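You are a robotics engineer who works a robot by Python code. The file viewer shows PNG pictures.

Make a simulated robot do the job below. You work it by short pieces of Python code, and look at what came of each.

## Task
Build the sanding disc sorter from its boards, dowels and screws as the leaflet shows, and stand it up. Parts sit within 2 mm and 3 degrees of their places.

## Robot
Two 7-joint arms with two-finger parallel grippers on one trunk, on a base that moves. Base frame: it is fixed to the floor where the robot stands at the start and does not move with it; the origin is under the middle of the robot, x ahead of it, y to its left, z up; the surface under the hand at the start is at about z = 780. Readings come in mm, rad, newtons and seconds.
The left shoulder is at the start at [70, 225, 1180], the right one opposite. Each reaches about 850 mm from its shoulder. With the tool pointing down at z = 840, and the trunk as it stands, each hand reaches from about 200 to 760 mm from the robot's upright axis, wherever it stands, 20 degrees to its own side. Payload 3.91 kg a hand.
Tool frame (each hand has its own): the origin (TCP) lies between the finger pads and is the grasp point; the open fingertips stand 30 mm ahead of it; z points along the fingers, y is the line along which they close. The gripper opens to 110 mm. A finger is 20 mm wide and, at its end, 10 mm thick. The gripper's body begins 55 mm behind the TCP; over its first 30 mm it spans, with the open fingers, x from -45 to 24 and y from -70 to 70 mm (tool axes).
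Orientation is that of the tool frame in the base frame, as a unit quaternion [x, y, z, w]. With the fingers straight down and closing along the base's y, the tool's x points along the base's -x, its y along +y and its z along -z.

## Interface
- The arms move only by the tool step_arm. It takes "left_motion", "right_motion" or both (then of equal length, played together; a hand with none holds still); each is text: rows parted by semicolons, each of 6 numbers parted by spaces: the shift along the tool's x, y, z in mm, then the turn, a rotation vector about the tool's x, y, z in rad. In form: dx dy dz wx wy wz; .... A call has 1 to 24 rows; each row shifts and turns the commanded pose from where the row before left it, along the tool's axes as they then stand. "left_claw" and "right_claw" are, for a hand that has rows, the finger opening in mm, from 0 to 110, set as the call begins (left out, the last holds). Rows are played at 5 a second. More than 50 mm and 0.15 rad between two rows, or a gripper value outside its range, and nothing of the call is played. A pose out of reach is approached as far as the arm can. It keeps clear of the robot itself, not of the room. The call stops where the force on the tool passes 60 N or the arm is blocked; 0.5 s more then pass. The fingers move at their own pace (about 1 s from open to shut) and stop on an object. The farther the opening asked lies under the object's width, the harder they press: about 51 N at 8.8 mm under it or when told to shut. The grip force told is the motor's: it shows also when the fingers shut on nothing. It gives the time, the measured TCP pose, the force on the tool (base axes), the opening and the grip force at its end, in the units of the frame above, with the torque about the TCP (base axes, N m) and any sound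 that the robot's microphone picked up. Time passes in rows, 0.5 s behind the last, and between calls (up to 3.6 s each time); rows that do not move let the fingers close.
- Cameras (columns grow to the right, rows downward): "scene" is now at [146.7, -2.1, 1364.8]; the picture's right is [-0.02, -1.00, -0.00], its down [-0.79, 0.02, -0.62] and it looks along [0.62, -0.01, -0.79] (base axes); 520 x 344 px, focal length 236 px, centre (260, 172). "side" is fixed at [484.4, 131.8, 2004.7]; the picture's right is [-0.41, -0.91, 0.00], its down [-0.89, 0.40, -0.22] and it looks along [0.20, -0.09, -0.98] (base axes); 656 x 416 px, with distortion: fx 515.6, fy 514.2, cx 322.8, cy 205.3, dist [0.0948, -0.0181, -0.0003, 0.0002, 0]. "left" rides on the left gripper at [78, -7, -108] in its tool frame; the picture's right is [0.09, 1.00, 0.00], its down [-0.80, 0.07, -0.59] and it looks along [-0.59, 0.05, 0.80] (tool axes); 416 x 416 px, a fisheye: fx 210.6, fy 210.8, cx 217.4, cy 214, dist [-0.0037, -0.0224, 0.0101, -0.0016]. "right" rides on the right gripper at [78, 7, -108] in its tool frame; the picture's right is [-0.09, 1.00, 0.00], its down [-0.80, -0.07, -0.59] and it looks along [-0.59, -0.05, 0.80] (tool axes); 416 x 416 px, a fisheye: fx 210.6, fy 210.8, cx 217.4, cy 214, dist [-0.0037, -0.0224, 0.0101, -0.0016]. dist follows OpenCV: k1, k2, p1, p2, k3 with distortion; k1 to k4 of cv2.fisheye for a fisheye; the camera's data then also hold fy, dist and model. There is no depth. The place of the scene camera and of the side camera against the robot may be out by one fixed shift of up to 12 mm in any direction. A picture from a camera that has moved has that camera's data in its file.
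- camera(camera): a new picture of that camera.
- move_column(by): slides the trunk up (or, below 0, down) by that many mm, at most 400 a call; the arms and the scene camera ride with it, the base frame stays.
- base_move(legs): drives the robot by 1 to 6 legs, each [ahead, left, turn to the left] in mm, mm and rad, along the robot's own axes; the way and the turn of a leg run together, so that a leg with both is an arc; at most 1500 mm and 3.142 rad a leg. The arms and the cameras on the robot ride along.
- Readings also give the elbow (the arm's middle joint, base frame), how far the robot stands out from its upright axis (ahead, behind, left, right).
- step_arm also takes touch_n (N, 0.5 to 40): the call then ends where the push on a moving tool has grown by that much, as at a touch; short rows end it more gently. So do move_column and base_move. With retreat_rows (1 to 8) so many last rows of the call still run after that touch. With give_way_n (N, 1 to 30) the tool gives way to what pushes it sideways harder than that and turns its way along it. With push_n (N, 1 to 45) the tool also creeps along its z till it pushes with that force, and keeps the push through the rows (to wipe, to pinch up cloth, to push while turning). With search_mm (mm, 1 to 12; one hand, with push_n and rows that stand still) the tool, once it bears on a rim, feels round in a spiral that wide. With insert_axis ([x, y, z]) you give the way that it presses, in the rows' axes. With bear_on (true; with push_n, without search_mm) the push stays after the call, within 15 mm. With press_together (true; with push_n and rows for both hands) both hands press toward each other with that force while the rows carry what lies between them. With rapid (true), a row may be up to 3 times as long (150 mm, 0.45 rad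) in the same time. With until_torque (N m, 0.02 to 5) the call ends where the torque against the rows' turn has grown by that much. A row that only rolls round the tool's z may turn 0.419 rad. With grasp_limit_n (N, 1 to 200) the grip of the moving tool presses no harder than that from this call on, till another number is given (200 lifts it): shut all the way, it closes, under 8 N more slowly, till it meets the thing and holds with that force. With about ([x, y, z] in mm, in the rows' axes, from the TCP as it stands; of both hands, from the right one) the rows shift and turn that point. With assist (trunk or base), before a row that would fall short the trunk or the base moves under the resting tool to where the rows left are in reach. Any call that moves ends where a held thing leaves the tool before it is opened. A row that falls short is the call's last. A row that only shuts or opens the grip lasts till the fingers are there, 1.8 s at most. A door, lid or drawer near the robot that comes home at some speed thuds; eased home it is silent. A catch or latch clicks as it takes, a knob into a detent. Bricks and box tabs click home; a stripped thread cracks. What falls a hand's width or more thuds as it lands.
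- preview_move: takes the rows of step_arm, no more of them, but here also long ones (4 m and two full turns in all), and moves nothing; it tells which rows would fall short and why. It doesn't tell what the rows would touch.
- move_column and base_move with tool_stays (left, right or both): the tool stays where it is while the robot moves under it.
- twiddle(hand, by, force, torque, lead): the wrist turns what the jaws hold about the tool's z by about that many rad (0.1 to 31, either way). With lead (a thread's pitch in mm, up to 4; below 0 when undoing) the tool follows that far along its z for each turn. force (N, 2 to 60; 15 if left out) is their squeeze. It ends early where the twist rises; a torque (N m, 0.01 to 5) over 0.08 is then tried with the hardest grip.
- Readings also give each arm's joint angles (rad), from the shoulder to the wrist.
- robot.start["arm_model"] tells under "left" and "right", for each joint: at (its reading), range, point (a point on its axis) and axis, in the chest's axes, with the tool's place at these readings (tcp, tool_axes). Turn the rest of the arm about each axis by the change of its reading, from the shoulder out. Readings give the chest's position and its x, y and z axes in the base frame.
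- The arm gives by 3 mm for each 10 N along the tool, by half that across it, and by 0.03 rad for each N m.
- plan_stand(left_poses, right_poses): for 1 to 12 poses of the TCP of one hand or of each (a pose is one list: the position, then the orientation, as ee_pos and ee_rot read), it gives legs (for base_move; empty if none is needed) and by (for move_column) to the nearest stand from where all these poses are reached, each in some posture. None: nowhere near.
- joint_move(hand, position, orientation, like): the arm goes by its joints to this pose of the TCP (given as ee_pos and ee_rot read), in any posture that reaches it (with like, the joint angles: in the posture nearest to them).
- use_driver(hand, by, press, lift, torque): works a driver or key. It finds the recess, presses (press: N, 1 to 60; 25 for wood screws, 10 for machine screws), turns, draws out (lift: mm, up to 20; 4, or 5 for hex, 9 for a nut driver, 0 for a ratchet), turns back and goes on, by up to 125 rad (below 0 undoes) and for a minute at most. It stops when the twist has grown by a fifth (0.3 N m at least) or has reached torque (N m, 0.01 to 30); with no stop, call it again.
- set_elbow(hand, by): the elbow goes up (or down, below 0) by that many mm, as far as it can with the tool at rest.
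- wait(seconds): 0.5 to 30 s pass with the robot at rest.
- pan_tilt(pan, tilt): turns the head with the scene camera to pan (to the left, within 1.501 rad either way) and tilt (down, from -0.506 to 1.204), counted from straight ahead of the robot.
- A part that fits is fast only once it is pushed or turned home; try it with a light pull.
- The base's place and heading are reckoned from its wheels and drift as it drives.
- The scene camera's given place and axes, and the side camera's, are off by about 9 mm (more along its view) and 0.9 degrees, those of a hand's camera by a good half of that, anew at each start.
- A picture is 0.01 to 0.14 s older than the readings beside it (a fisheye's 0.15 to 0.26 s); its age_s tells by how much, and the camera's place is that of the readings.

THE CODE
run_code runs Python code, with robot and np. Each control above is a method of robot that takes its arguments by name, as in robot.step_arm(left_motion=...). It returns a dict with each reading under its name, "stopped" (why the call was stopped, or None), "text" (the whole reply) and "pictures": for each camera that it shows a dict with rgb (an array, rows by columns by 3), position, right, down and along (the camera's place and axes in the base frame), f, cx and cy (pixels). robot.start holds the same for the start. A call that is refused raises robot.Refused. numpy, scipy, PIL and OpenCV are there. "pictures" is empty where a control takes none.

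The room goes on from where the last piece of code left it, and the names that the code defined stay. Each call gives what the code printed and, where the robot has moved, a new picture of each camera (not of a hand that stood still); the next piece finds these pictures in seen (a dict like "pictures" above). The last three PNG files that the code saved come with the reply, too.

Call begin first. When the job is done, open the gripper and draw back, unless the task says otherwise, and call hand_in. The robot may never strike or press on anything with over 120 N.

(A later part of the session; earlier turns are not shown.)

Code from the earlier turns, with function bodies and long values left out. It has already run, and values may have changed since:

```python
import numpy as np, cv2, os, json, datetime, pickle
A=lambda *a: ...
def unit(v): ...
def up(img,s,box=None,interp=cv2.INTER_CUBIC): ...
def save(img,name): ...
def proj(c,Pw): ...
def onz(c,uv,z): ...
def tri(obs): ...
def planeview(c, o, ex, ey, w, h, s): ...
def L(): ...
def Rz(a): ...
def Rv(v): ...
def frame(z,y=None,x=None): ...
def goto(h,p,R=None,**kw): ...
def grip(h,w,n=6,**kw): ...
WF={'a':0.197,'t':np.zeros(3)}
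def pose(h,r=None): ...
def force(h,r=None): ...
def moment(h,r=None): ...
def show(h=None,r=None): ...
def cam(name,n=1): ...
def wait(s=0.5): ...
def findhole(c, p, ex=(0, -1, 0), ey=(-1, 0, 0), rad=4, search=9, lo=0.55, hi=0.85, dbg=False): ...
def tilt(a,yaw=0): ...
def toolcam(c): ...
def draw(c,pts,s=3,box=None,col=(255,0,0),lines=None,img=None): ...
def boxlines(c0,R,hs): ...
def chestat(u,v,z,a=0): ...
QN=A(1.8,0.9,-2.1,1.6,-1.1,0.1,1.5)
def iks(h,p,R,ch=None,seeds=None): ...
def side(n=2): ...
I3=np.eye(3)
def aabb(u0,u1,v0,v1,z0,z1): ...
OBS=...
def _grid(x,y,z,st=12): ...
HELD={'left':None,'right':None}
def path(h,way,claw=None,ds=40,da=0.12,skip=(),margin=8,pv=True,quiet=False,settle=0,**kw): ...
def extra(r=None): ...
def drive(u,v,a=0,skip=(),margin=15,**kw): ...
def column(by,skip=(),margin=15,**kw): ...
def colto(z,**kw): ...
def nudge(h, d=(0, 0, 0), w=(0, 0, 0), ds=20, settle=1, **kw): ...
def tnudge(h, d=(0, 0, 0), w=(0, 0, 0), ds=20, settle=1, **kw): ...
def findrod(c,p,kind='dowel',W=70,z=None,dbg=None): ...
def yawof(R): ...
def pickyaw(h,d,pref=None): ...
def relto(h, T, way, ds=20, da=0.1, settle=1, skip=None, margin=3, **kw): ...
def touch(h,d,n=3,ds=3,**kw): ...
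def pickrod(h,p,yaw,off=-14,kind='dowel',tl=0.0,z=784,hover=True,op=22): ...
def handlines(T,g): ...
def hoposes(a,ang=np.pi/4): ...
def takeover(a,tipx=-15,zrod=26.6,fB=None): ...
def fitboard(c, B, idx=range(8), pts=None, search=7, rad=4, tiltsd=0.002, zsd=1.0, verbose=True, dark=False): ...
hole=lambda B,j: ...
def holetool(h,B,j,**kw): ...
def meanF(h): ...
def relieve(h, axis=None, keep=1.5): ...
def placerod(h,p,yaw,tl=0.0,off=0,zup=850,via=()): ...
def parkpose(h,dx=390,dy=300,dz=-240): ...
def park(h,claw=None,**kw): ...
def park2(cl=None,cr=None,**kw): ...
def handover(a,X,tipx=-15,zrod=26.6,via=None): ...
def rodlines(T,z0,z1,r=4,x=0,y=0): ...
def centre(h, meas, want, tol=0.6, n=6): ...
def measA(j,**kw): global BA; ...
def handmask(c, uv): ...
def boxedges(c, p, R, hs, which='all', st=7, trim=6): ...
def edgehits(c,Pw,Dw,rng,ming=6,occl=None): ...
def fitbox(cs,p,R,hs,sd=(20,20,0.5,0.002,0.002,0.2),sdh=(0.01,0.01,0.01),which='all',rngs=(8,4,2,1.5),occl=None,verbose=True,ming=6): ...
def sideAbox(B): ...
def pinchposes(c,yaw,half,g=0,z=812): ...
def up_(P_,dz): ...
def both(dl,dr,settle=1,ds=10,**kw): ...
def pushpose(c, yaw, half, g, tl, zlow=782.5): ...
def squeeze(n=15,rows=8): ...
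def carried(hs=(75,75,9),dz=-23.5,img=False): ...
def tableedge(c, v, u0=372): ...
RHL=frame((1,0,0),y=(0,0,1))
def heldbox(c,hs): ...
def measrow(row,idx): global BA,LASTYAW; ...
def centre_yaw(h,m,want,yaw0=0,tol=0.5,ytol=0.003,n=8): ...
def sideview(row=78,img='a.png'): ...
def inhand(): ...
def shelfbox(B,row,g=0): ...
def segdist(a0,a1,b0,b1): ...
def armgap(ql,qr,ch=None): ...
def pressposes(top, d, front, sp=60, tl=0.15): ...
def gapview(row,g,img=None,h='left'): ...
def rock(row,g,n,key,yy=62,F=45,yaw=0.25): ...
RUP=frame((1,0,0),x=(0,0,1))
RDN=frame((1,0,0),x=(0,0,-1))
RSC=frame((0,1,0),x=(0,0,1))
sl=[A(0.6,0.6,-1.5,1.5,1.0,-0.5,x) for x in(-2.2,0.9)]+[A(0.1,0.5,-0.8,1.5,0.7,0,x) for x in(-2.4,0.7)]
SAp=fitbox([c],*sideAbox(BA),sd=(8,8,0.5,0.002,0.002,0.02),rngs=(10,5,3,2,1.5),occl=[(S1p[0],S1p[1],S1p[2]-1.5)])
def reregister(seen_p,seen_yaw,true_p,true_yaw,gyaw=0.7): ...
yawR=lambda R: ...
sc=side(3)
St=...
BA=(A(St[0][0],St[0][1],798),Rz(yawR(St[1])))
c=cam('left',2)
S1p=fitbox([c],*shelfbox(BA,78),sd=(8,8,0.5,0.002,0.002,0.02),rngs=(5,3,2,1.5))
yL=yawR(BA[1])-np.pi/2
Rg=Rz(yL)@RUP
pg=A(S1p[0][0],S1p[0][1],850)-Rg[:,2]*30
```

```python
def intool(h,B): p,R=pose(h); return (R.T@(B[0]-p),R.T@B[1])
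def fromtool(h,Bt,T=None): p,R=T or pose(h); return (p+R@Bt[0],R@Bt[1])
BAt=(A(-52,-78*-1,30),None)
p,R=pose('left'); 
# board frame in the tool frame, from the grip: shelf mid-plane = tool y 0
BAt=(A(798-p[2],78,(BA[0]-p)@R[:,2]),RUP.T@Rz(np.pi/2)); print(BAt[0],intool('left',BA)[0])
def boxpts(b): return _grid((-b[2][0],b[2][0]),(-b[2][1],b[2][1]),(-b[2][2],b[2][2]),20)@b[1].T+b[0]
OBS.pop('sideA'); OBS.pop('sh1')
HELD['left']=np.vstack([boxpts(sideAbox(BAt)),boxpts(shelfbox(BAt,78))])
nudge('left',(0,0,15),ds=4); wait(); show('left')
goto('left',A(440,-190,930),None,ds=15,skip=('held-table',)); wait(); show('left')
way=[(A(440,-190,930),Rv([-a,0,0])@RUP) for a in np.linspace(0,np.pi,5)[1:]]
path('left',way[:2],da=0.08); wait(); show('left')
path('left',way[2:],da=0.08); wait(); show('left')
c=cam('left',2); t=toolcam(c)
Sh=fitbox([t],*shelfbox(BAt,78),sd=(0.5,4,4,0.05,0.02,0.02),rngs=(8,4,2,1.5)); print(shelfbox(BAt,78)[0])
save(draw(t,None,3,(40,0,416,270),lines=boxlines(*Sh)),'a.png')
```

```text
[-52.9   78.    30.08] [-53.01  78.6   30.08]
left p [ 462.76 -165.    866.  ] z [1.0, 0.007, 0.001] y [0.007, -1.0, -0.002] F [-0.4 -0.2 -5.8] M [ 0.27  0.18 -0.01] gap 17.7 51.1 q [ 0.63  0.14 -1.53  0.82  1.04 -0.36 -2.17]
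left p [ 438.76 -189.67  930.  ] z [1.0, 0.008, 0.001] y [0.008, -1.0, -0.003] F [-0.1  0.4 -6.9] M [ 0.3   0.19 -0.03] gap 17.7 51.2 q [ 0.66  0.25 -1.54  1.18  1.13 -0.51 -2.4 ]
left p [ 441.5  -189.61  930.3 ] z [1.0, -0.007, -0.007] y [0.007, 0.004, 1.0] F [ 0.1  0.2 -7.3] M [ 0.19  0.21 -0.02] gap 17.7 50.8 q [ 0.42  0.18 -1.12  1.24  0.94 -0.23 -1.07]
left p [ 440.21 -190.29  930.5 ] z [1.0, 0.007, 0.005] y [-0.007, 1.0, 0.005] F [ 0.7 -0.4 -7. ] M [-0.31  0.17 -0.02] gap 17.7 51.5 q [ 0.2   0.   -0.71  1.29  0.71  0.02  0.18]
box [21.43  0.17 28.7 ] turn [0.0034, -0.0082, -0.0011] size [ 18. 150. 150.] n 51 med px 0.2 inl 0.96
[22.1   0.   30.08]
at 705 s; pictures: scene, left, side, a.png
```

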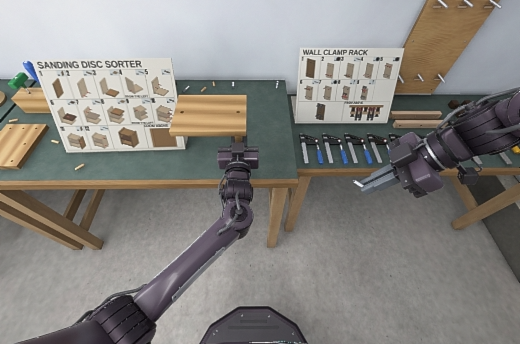

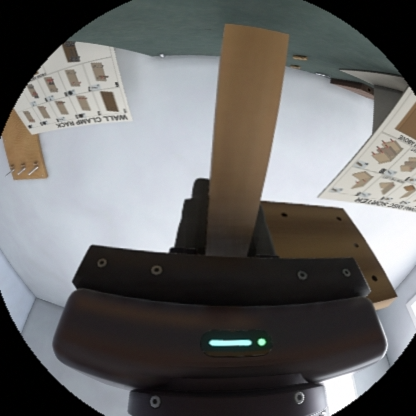

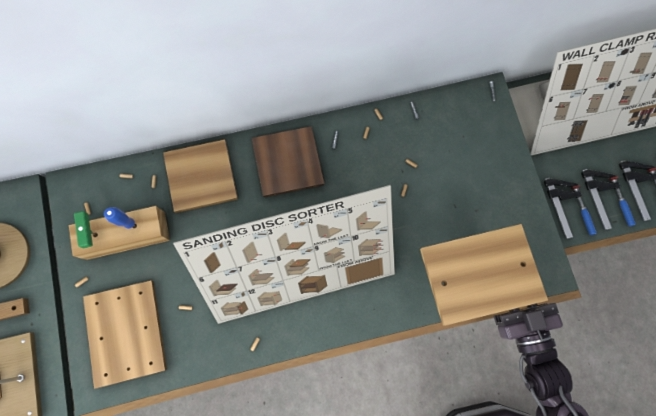

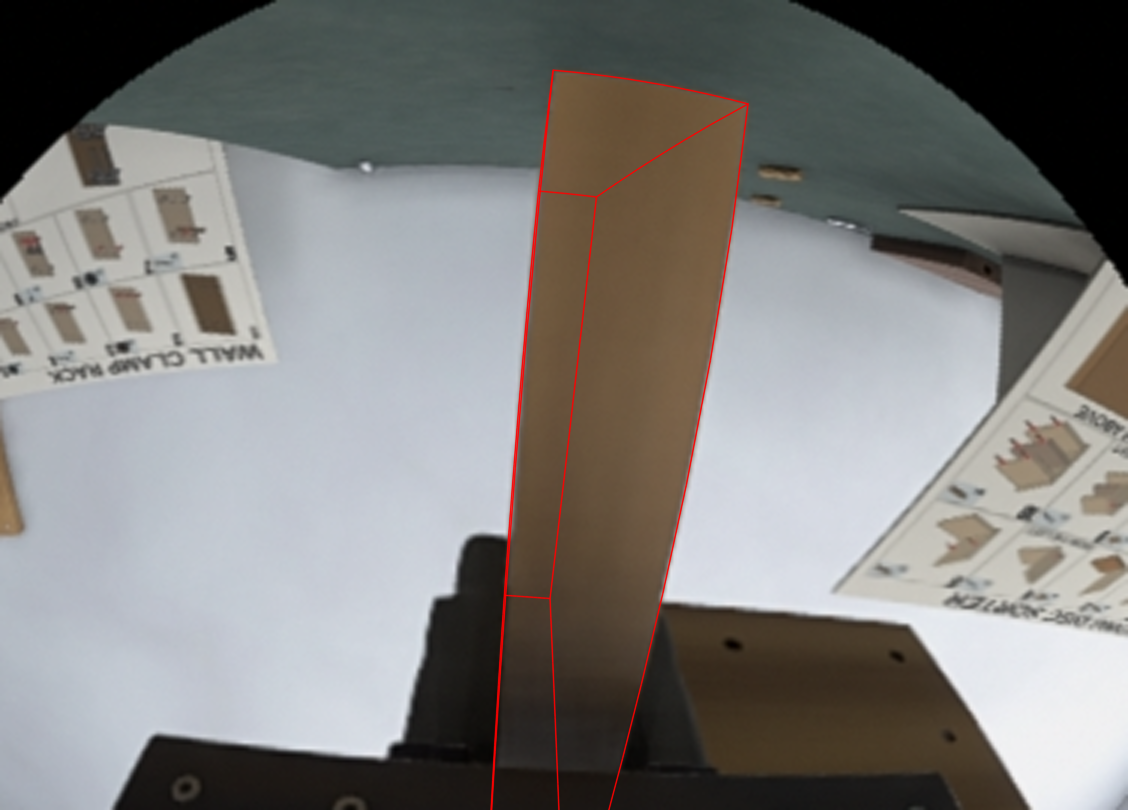

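```python
BAt=(BAt[0]+A(-0.5,0,-1),BAt[1])
drive(-70,-200,0,tool_stays='left'); show()
goto('left',A(436,-200,886),RDN,ds=15,skip=('held-table',),settle=1)
ok=touch('left',(0,0,-14),6,ds=1.5); wait(); show('left')
BF=fromtool('left',BAt); print(BF)
OBS['sideA']=sideAbox(BF); OBS['sh1']=shelfbox(BF,78,0)
# outer face frame
BO=(BF[0]-BF[1][:,2]*18,BF[1]@Rv([np.pi,0,0])); print(BO, hole(BO,6))
```

```text
left p [ 439.8  -190.78  929.7 ] z [1.0, 0.008, 0.004] y [-0.008, 1.0, -0.002] F [ 0.9 -0.4 -7.6] M [-0.27  0.19  0.02] gap 17.7 51.2 q [-0.08  0.05 -0.85  1.58  0.87  0.08  0.05]
right p [ 331.88 -462.46 1039.1 ] z [0.01, 0.564, -0.826] y [-0.986, 0.141, 0.084] F [ 0.6  0.4 -0.3] M [-0.03 -0.03  0.  ] gap 5.4 50.6 q [ 1.71  1.43 -1.76  2.03 -1.14  0.47  0.84]
base [-71.878, -202.234, -0.01] chest z 1278.2 t 708.1
left p [ 435.68 -199.5   877.2 ] z [1.0, -0.002, 0.0] y [0.002, 1.0, -0.004] F [ 2.4  0.4 -3.9] M [-0.3   0.22  0.02] gap 17.7 51.3 q [-0.07 -0.01 -0.83  1.38  0.86  0.21  0.14]
(array([ 464.87, -121.32,  930.28]), array([[-0., -1.,  0.],
       [-1.,  0., -0.],
       [ 0., -0., -1.]]))
(array([ 464.86, -121.24,  948.28]), array([[-0.,  1., -0.],
       [-1., -0.,  0.],
       [ 0.,  0.,  1.]])) [ 464.73 -199.24  948.61]
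at 712 s; pictures: scene, right, left, side
```

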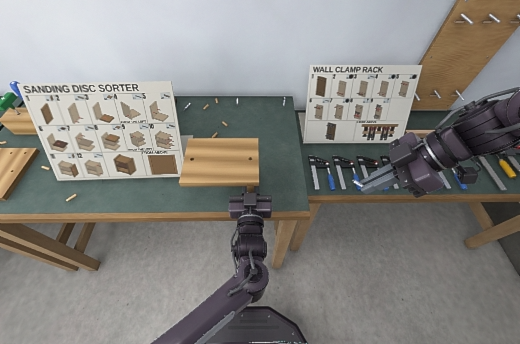

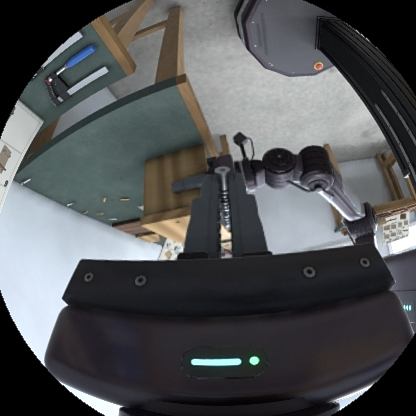

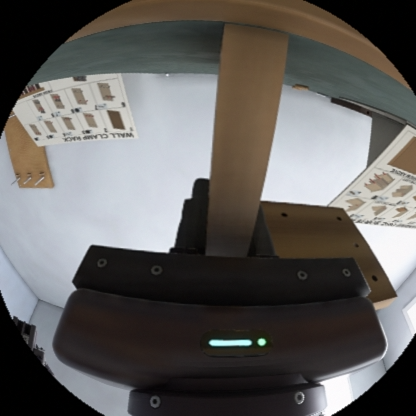

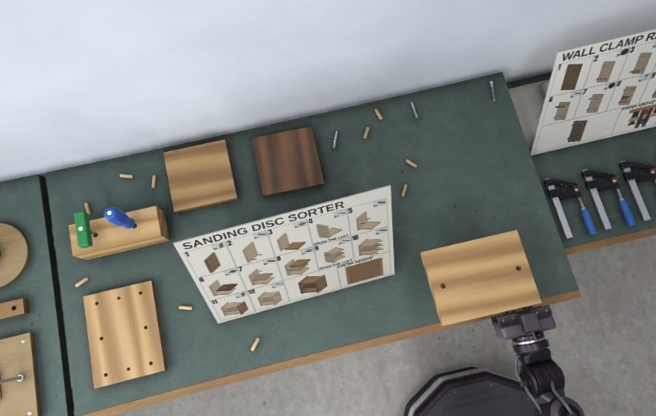

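```python
TIP=A(-36,0,27.5); SAX=unit(A(-50,0,1.9))
RSC=frame((0,1,-0.038),y=(1,0,0)); print(RSC@SAX,RSC[:,0])
HELD['right']=np.array([TIP])
zz=unit(A(0,0.85,-0.5))
path('right',[(A(420,-400,1040),frame(zz,x=(0.2,-0.5,-0.85))),(A(440,-380,1040),frame(zz,x=(1,0,0))),(A(455,-340,1030),frame(zz,x=(0,0.5,0.85))),(hole(BO,6)-RSC@TIP+A(0,-45,12),RSC)],settle=2); show('right')
def fitouter(c,BO,extra_occl=(),rngs=(6,3,2,1.5),holes=(1,6),verbose=True):
    b=fitbox([c],BO[0]-BO[1][:,2]*9,BO[1],(100,75,9),sd=(8,8,1.5,0.004,0.004,0.03),rngs=rngs,occl=list(extra_occl) or None,verbose=verbose)
    B=(b[0]+b[1][:,2]*9,b[1])
    for j in holes:
        if handmask(c,proj(c,hole(B,j))[None])[0]: continue
        f=findhole(c,hole(B,j),B[1][:,0],B[1][:,1],rad=4.5,search=3)
        if f and verbose: print(' hole',j,B[1].T@(f['p']-hole(B,j)),round(f['r'],2),round(float(f['rough']),3))
    return B
c=cam('right',2); BO=fitouter(c,BO)
save(draw(c,[hole(BO,1),hole(BO,6)],4,(80,90,360,270),lines=boxlines(*sideAbox(BO))),'a.png')
```

```text
[ 0. -0. -1.] [-0.    0.04  1.  ]
right p [ 465.57 -268.47  997.8 ] z [0.003, 0.999, -0.038] y [1.0, -0.004, -0.003] F [-0.5  1.3  0.2] M [ 0.01 -0.01  0.  ] gap 5.4 51.0 q [ 1.19  0.78 -1.86  1.35  0.31  0.98 -1.89]
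box [ 464.43 -122.69  937.08] turn [-0.0028, 0.0018, -0.0001] size [200. 150.  18.] n 92 med px 0.09 inl 0.93
 hole 1 [ 0.65 -0.5  -0.  ] 4.76 0.065
at 721 s; pictures: scene, right, left, side, a.png
```

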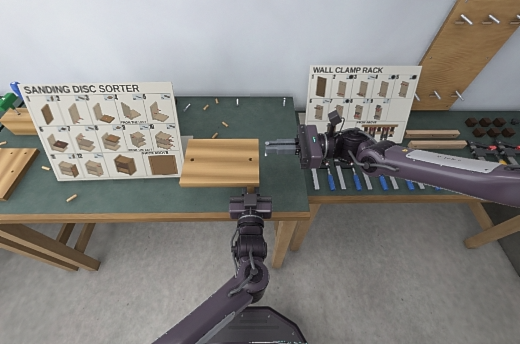

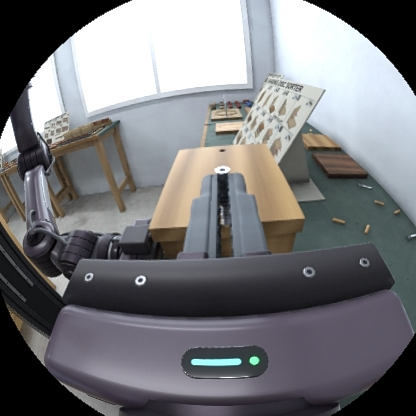

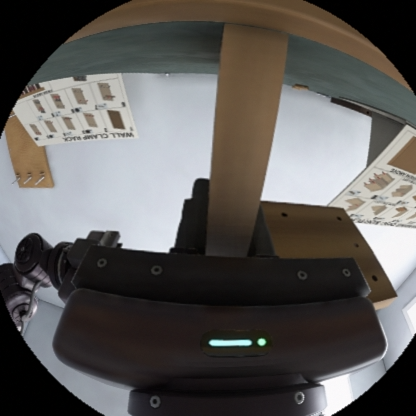

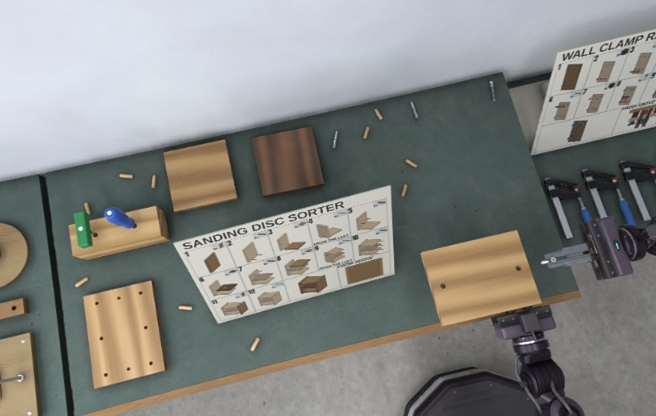

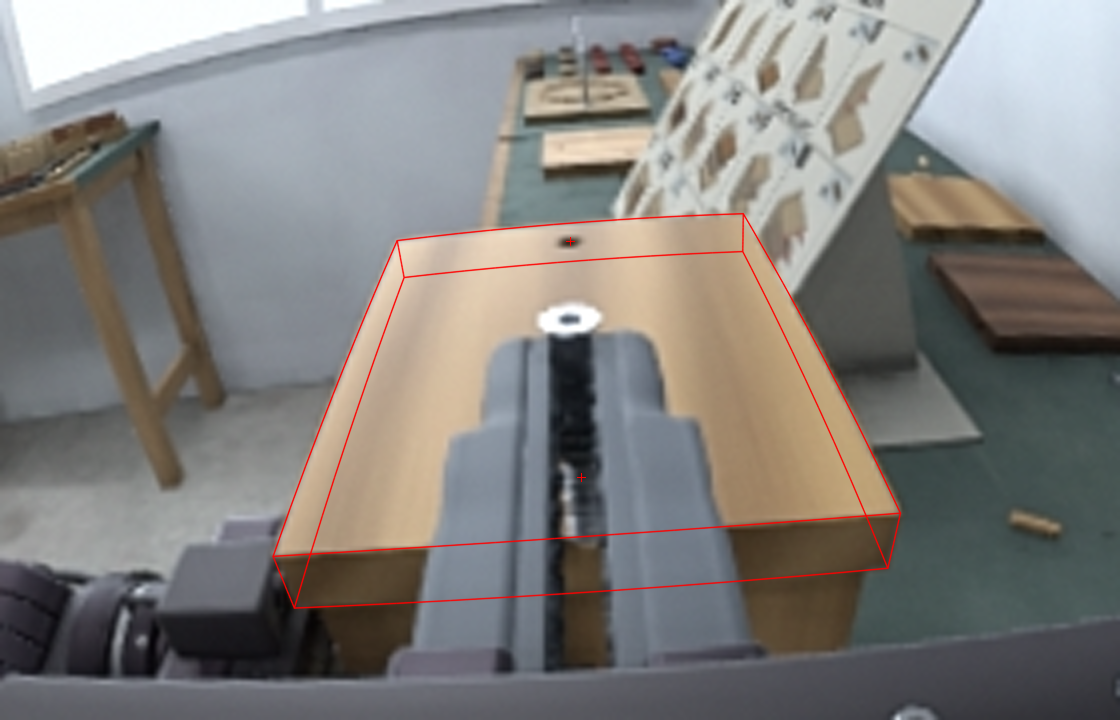

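```python
def fitouter(c,BO,extra_occl=(),rngs=(6,3,2,1.5),holes=(1,6),verbose=True,ztop=948,zsd=0.5):
    p=BO[0].copy(); p[2]=ztop
    b=fitbox([c],p-BO[1][:,2]*9,BO[1],(100,75,9),sd=(8,8,zsd,0.003,0.003,0.03),rngs=rngs,occl=list(extra_occl) or None,verbose=verbose)
    return (b[0]+b[1][:,2]*9,b[1])
def screwover(h,j,above,n=4,tol=0.7,**kw):
    global BO
    for i in range(n):
        c=cam(h,2); BO=fitouter(c,BO,verbose=False,**kw); T=c['T']
        tip=T[0]+T[1]@TIP; d=hole(BO,j)+A(0,0,above)-tip; w=np.cross(T[1]@SAX,-BO[1][:,2])
        print(' off',d,w.round(3).tolist(),'ztop',BO[0][2].round(1))
        if np.abs(d[:2]).max()<tol and abs(d[2])<2 and np.linalg.norm(w)<0.012: break
        g=1 if i==0 else 0.7
        if np.linalg.norm(w)<0.008: w=w*0
        nudge(h,d*A(g,g,1)-np.cross(w,T[1]@TIP),w,settle=2,ds=15)
    return c
c=screwover('right',6,5)
save(draw(c,[hole(BO,6)],5,(130,110,320,270),lines=boxlines(*sideAbox(BO))),'a.png')
s=cam('scene',3); uv=proj(s,hole(BO,6)); save(up(s['rgb'],10,(uv[0]-40,uv[1]-40,uv[0]+40,uv[1]+30)),'b.png')
z0=pose('right')[0][2]
ok=touch('right',(0,0,-29),3,ds=1.5); print(ok,z0-pose('right')[0][2]-5); show('right')
s=cam('scene',3); save(up(s['rgb'],10,(uv[0]-40,uv[1]-40,uv[0]+40,uv[1]+30)),'c.png')
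```

```text
off [-0.93 41.76 -9.39] [-0.002, -0.0, 0.0] ztop 946.1
 off [1.04 0.6  1.48] [-0.002, 0.0, 0.0] ztop 948.0
 off [ 0.04  0.46 -0.49] [-0.004, -0.0, 0.0] ztop 947.3
True 11.099999999999909
right p [ 465.53 -225.8   974.2 ] z [0.007, 0.999, -0.036] y [1.0, -0.007, 0.002] F [-1.  -0.5 -0.6] M [-0.03  0.04  0.03] gap 5.4 51.2 q [ 1.14  0.66 -1.85  1.28  0.32  0.93 -1.92]
STOPPED stopped in row 13 (right hand): the force on the tool changed by as much as was asked; the commanded pose now lies on the row's line, as far along as the tool got
at 727 s; pictures: scene, right, left, side, a.png, b.png, c.png
```

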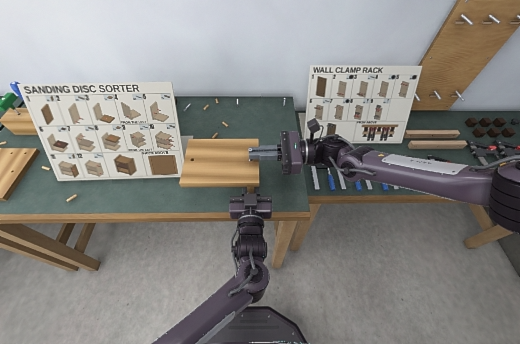

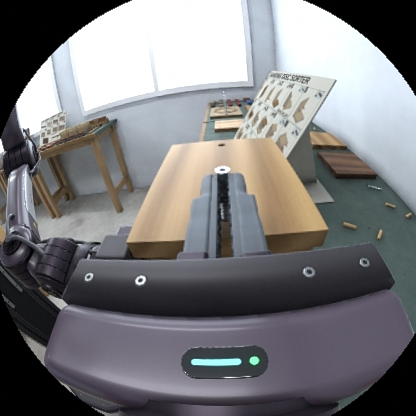

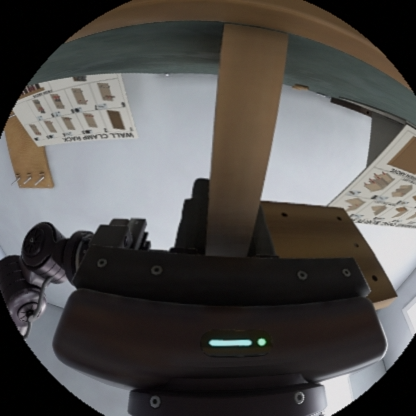

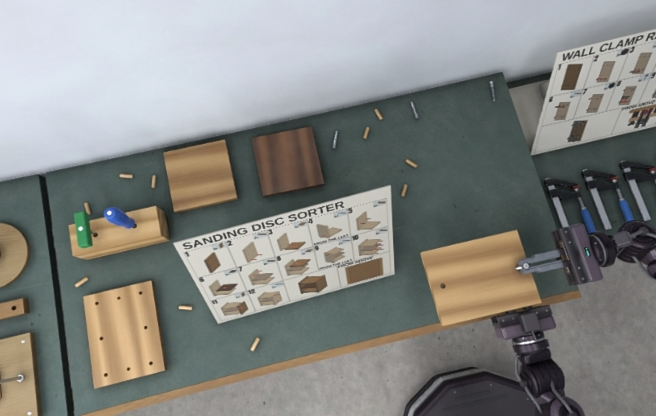

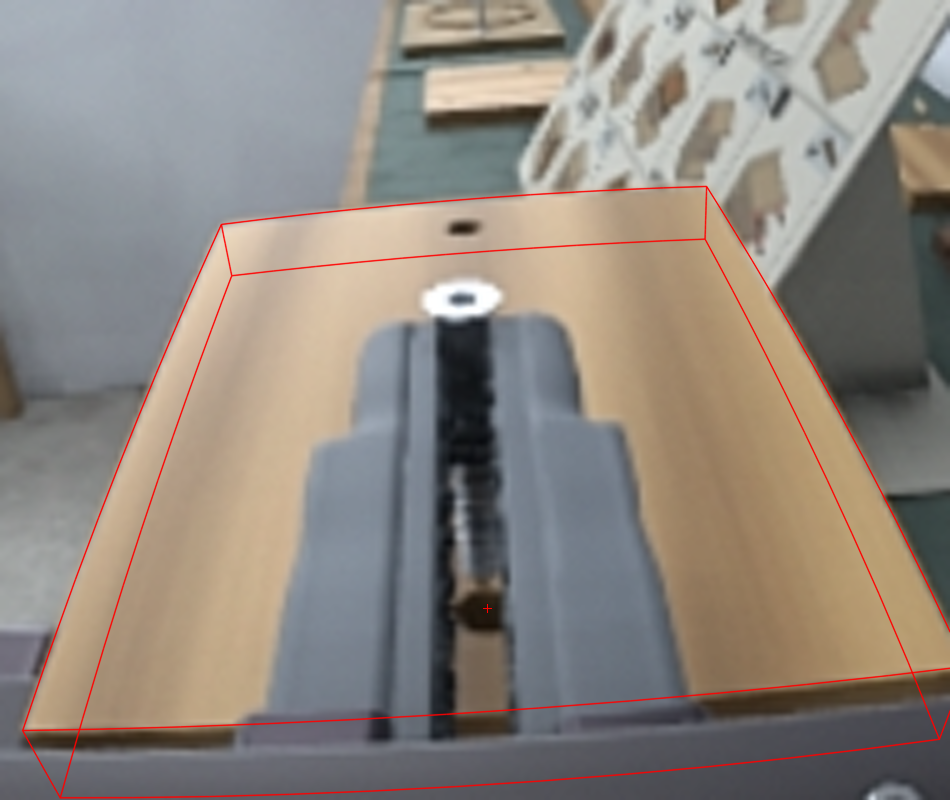

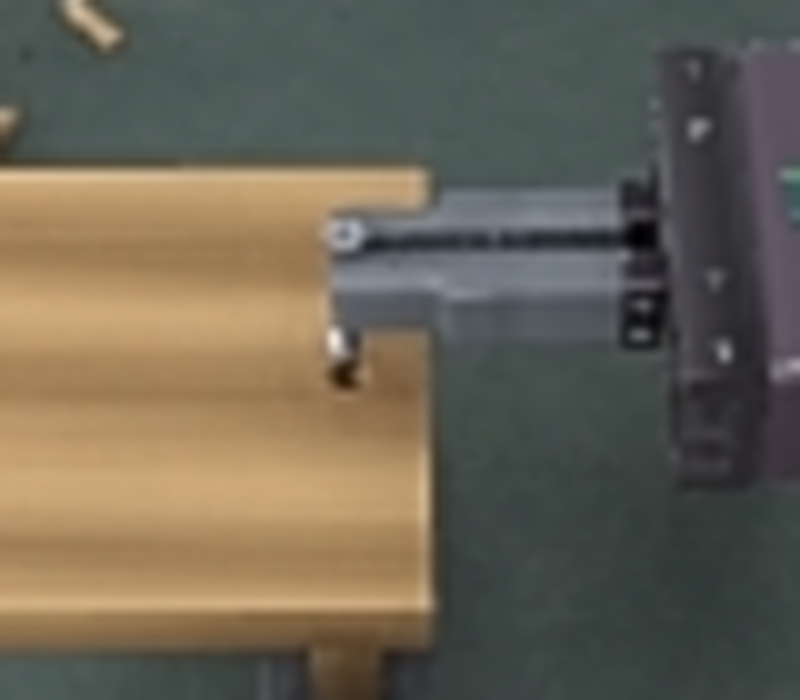

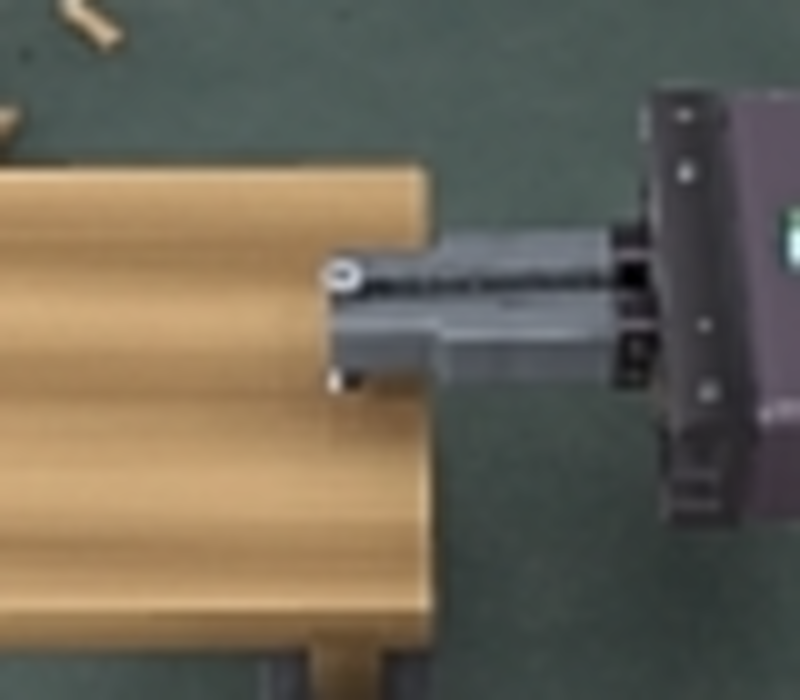

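```python
nudge('right',(0,-0.7,0),settle=1)
ok=touch('right',(0,0,-13),6,ds=1.2,give_way_n=2); print(ok,z0-pose('right')[0][2]-5); show('right'); extra()
wait(); print(force('right'),moment('right'))
t=toolcam(cam('right',2)); save(draw(t,[A(14,0,25.6),A(-36,0,27.5)],8,(175,140,275,250)),'a.png')
```

```text
False 21.699999999999932
right p [ 465.26 -227.49  963.6 ] z [0.005, 0.999, -0.034] y [1.0, -0.004, 0.006] F [-1.9  0.8  5. ] M [0.13 0.04 0.09] gap 5.4 51.1 q [ 1.11  0.64 -1.84  1.23  0.33  0.95 -1.93]
[-2.46  1.02  3.6 ] [0.11 0.04 0.11]
at 730 s; pictures: scene, right, left, side, a.png
```

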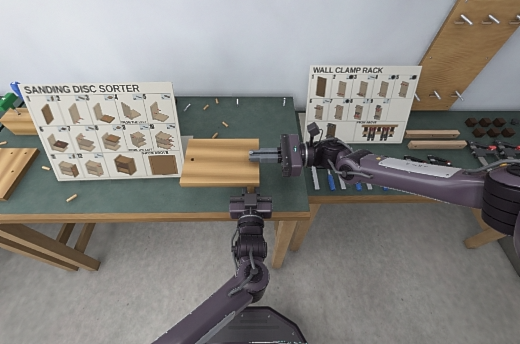

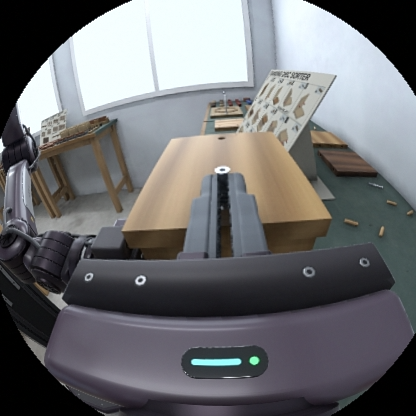

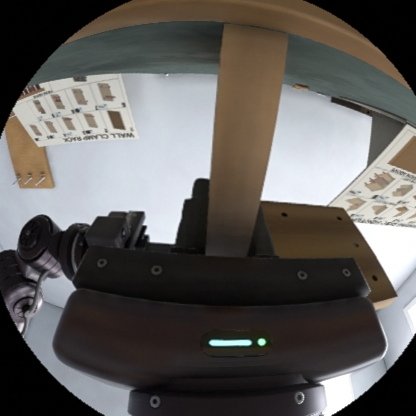

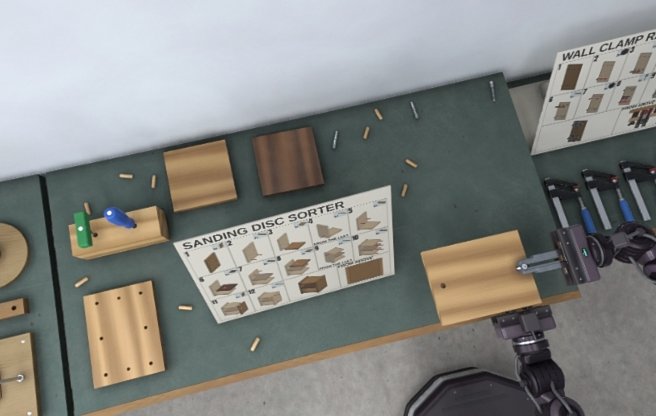

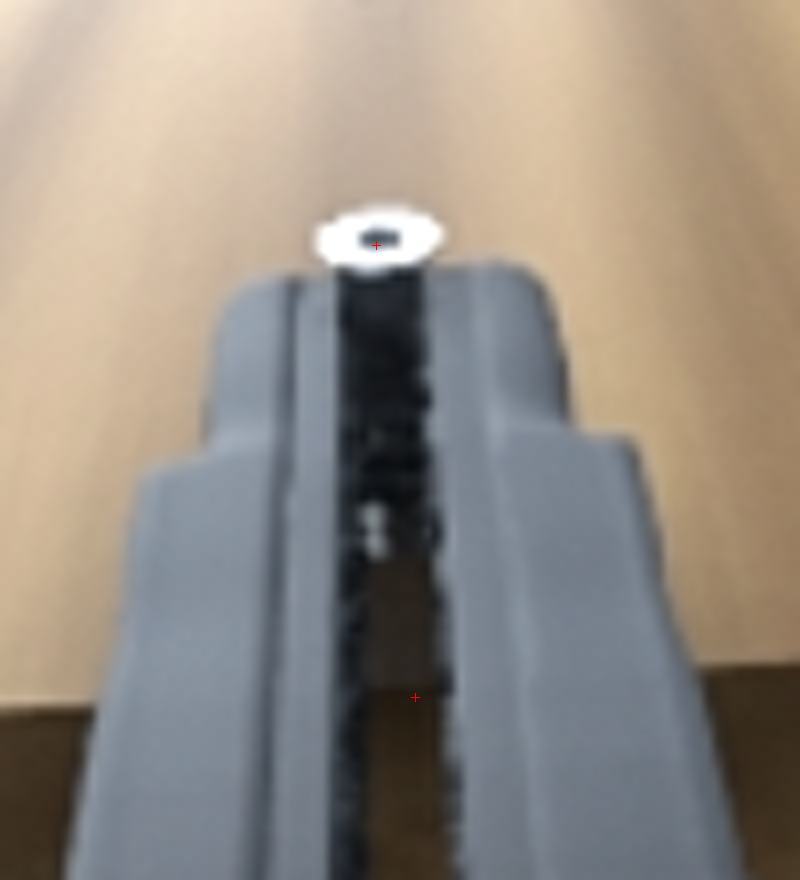

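```python
nudge('right',(0.3,0,0.7),settle=1); grip('right',24,n=5); HELD['right']=None
tnudge('right',(5,0,-60),settle=2)
c=cam('right',3); BO=fitouter(c,BO); h6=hole(BO,6)
save(draw(c,[h6,h6+A(0,0,29)],8,(170,130,280,240)),'a.png'); c_side=c
path('right',[(A(455,-340,1040),frame(zz,x=(0,0.5,0.85))),(A(440,-380,1060),frame(zz,x=(1,0,0))),(A(430,-340,1070),frame((0,0.4,-1),x=(0.2,-1,-0.4))),(h6+A(0,45,70),tilt(0,np.pi/2))],claw=110,settle=2)
c=cam('right',3); BO=fitouter(c,BO); h6=hole(BO,6); c_top=c
save(planeview(c,h6+A(0,0,29),A(0,-1,0),A(-1,0,0),40,40,20),'b.png')
```

```text
box [ 465.18 -122.01  938.13] turn [0.0006, 0.0001, -0.0022] size [200. 150.  18.] n 98 med px 0.07 inl 0.95
box [ 464.92 -120.74  938.91] turn [0.0, 0.0007, -0.001] size [200. 150.  18.] n 77 med px 0.21 inl 0.87
at 744 s; pictures: scene, right, left, side, a.png, b.png
```

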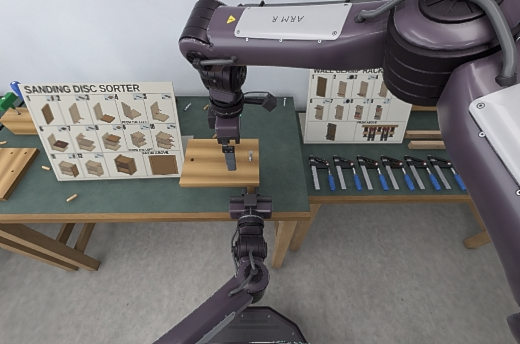

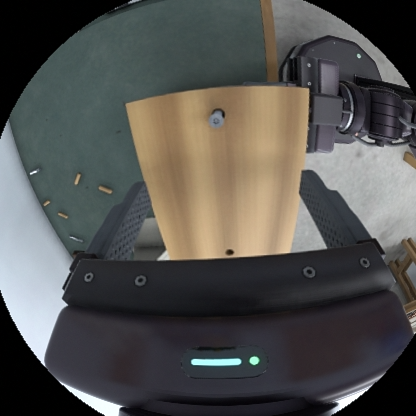

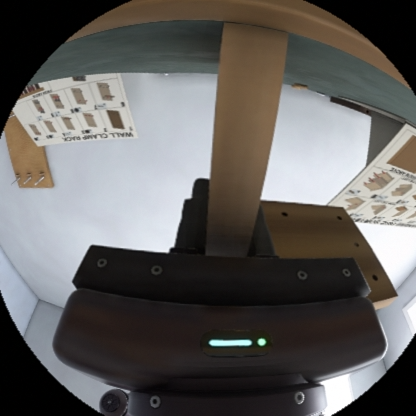

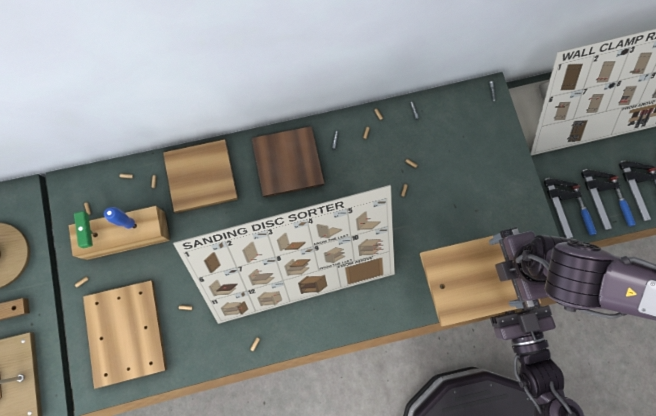

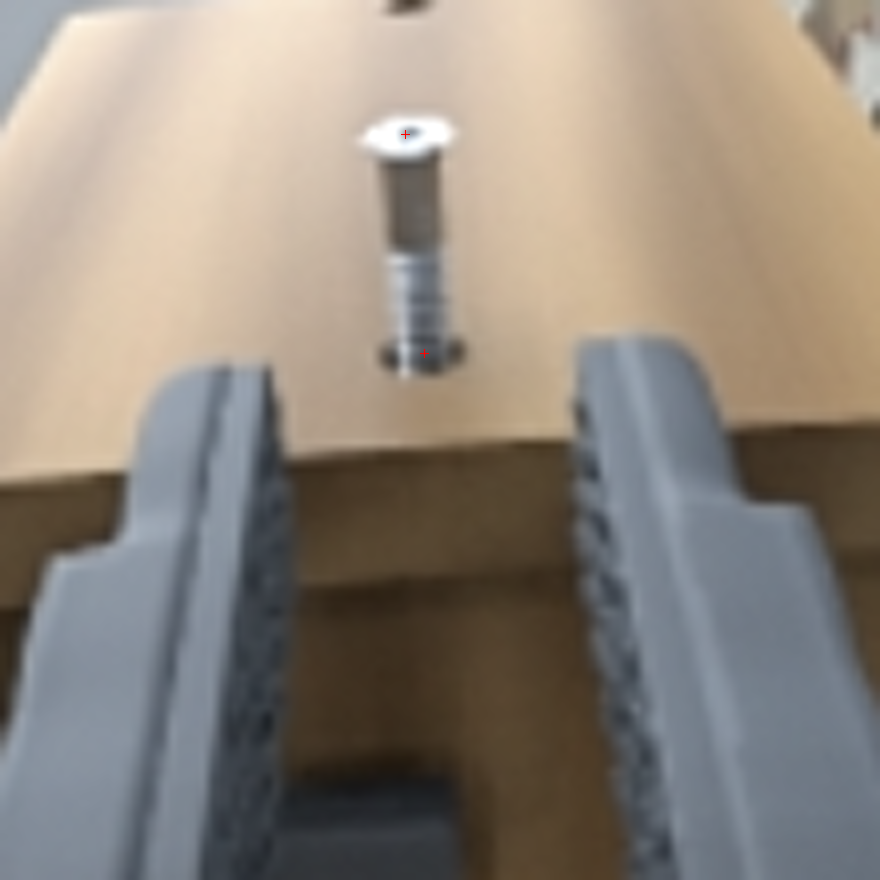

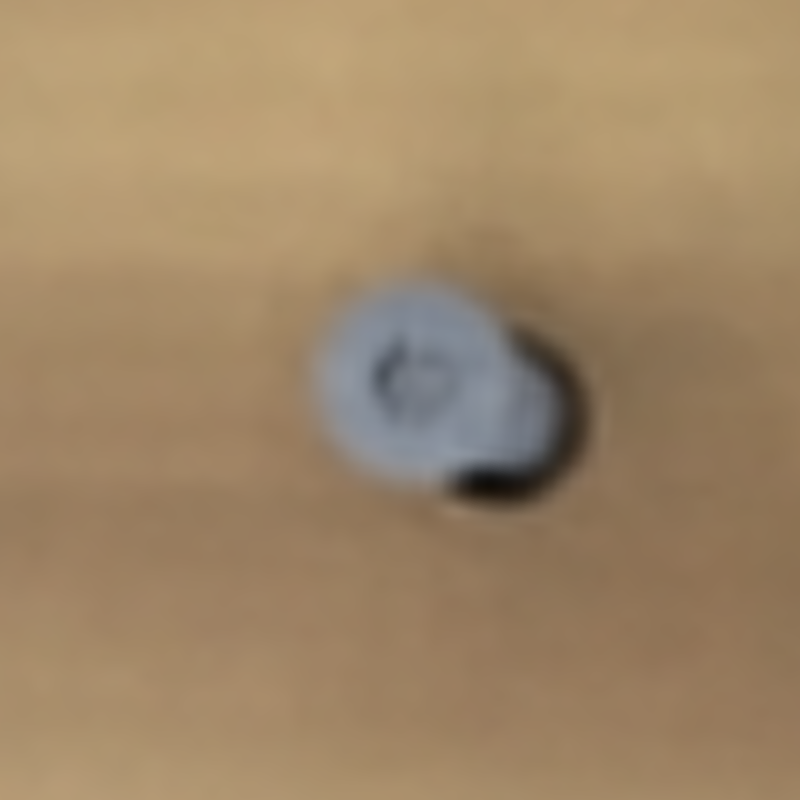

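```python
SCREW_in_left=intool('left',(h6,BO[1]))
path('right',[(A(440,-330,1080),tilt(0.1,1.3)),(A(400,-470,1080),Rv([0.3,0,0])@tilt(0.1,1.2))])
OBS.pop('sideA'); OBS.pop('sh1')
nudge('left',(0,0,20),ds=5); 
goto('left',A(420,-120,1000),RDN,ds=20); goto('left',A(420,60,1060),RDN,ds=20); show()
drive(-110,760,0); show()
```

```text
left p [ 419.87   60.18 1060.9 ] z [1.0, 0.001, -0.001] y [-0.001, 1.0, -0.002] F [ 0.1 -0.3 -6.6] M [-0.33  0.22  0.02] gap 17.7 51.1 q [-0.44  0.83 -0.32  2.26  0.66 -0.27  0.47]
right p [ 401.74 -468.95 1080.4 ] z [0.03, 0.379, -0.925] y [-0.932, 0.346, 0.111] F [ 0.2 -0.7 -0.1] M [ 0.02 -0.04  0.  ] gap 109.9 0.1 q [ 2.07  1.13 -2.04  1.82 -1.22  0.48  1.1 ]
base [-71.878, -202.234, -0.01] chest z 1280.5 t 753.6
left p [ 379.93 1030.6  1059.2 ] z [1.0, 0.001, 0.001] y [-0.001, 1.0, 0.002] F [-0.2  0.9 -6.8] M [-0.31  0.22  0.  ] gap 17.7 51.2 q [-0.44  0.83 -0.32  2.26  0.66 -0.27  0.47]
right p [ 357.49  502.11 1080.9 ] z [0.031, 0.381, -0.924] y [-0.931, 0.348, 0.113] F [-0.3 -0.8 -0.4] M [ 0.    0.   -0.01] gap 109.9 0.1 q [ 2.07  1.13 -2.04  1.82 -1.22  0.48  1.1 ]
base [-112.474, 772.847, -0.015] chest z 1280.9 t 766.6
at 767 s; pictures: scene, right, left, side
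```

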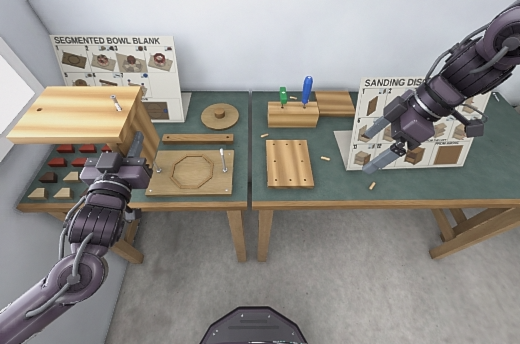

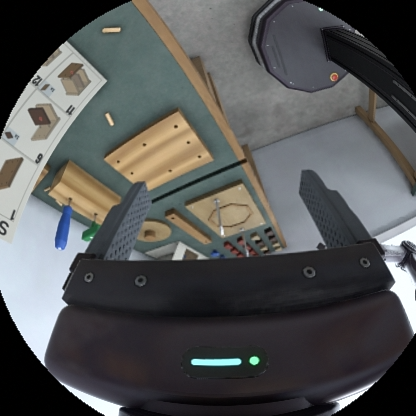

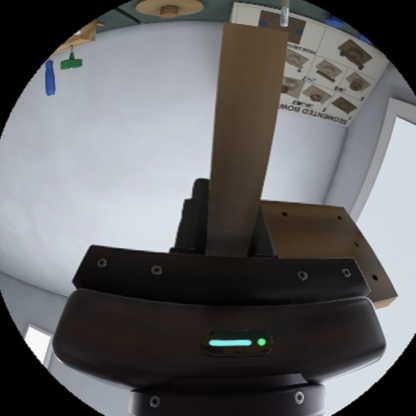

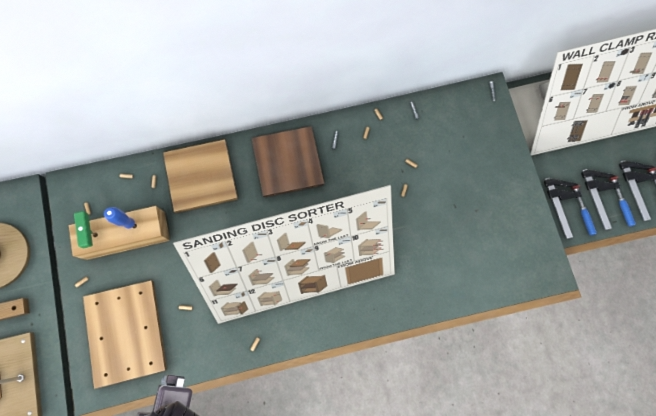

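```python
OBS['lwall']=aabb(-1000,947,1500,1600,0,2500); OBS['nlleaf']=aabb(720,947,950,1450,780,1060)
drive(-112,740,0.25); drive(108,740,0.25); show()
goto('right',A(600,640,1000),tilt(0.4,0.2),claw=110,settle=2)
c=cam('right',2); BL=fitboard(c,(A(531.2,641.8,798),Rz(-0.0035)),search=16)
reregister(BL[0],yawR(BL[1]),A(531.2,641.8),-0.0035)
G1=cam('right',3)
goto('right',A(690,654,950),tilt(0.9,0.0),settle=2); G2=cam('right',3)
goto('right',A(750,680,1030),tilt(0.1,1.3),settle=2); G3=cam('right',3)
ims=[]
for c in(G1,G2,G3):
    uv=proj(c,A(754,654,885)); ims.append(up(c['rgb'],5,(uv[0]-55,uv[1]-55,uv[0]+55,uv[1]+55))); print(uv)
save(np.hstack([cv2.resize(i,(550,550)) for i in ims]),'a.png')
```

```text
left p [ 512.44 1116.21 1057.9 ] z [0.965, 0.263, -0.003] y [-0.263, 0.965, 0.0] F [ 0.4  0.3 -6.1] M [-0.33  0.11 -0.01] gap 17.7 51.5 q [-0.44  0.83 -0.32  2.26  0.67 -0.26  0.46]
right p [ 633.17  602.   1079.5 ] z [-0.076, 0.374, -0.924] y [-0.989, 0.089, 0.117] F [0.4 0.7 0.3] M [-0.04  0.01  0.02] gap 109.9 0.1 q [ 2.07  1.13 -2.04  1.82 -1.22  0.48  1.1 ]
base [103.192, 737.793, 0.257] chest z 1280.7 t 771.5
board [530.86 642.98 796.85] yaw -0.0023 normal [-0.0006, 0.0005, 1.0] holes [3, 4, 5, 6, 7] px 0.03
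frame shift [ 0.34 -1.18  0.  ] -0.0008
[216.88 198.83]
[219.7  144.62]
[210.86 109.46]
at 780 s; pictures: scene, right, left, side, a.png
```

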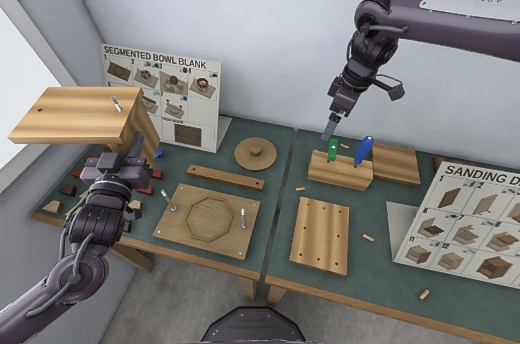

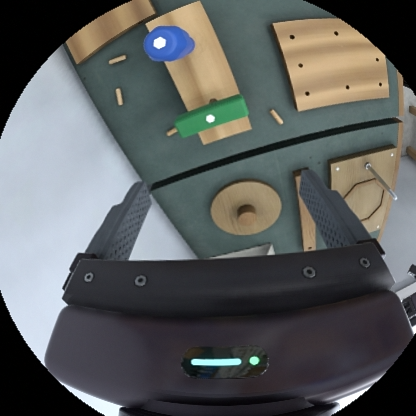

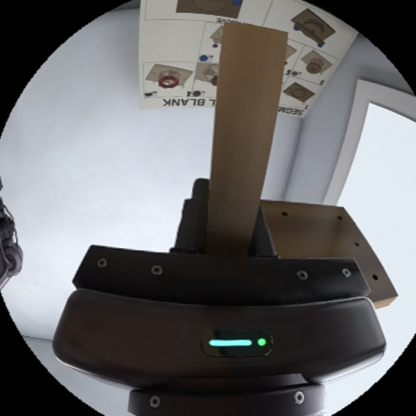

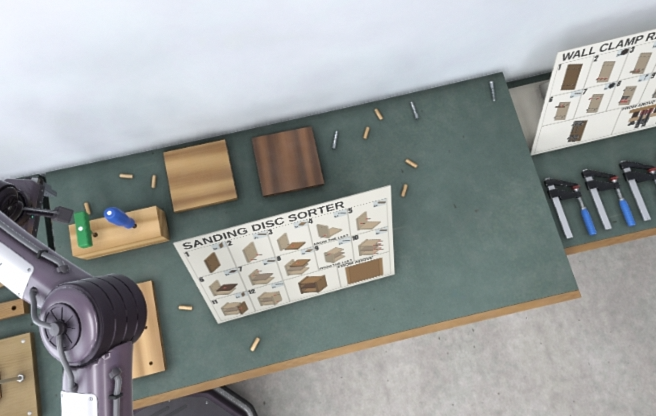

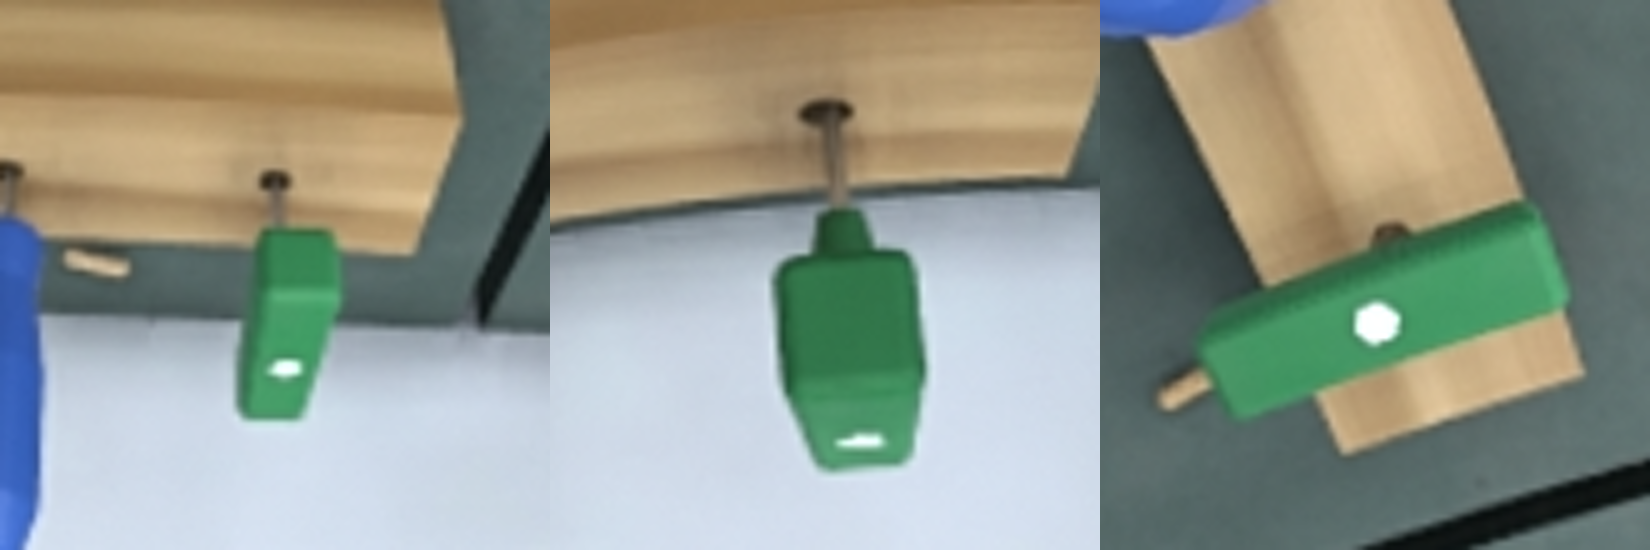

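```python
def cp(c,k,x,y):
    uv=proj(c,A(754,654,885)); return A(int(uv[0]-55)+(x-550*k+.5)/5-.5,int(uv[1]-55)+(y+.5)/5-.5)
top=tri([(G1,cp(G1,0,285,369)),(G2,cp(G2,1,861,441)),(G3,cp(G3,2,1377,323))]); print('mark',top)
hl=tri([(G1,cp(G1,0,274,181)),(G2,cp(G2,1,826,113)),(G3,cp(G3,2,1390,241))]); print('hole',hl)
print('shaft at hole',onz(G2,cp(G2,1,831,112),hl[0][2]))
GH=fitbox([G1,G2,G3],top[0]-A(0,0,11),I3,(40,10,11),sd=(3,3,3,0.06,0.06,0.1),sdh=(5,3,3),which='sil',rngs=(5,3,2,1.5))
print(GH[1])
ims=[]
for c in(G1,G2,G3):
    uv=proj(c,A(754,654,885)); ims.append(draw(c,[top[0],hl[0]],5,(uv[0]-55,uv[1]-55,uv[0]+55,uv[1]+55),lines=boxlines(*GH)+[(GH[0],GH[0]-GH[1][:,2]*58)]))
save(np.hstack([cv2.resize(i,(550,550)) for i in ims]),'a.png')
```

```text
mark (array([754.64, 655.69, 915.62]), [1.0869432486961557, 1.9930291926001908, 0.273671880569093])
hole (array([752.41, 653.77, 848.41]), [1.0003172579524158, 2.1566604618174483, 0.4030361531707941])
shaft at hole [753.92 656.69 848.41]
box [753.35 654.75 904.15] turn [-0.154, 0.0156, 0.0026] size [73.06 18.43 21.15] n 64 med px 0.21 inl 0.69
[[ 1.   -0.    0.02]
 [ 0.    0.99  0.15]
 [-0.02 -0.15  0.99]]
at 780 s; pictures: a.png
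```

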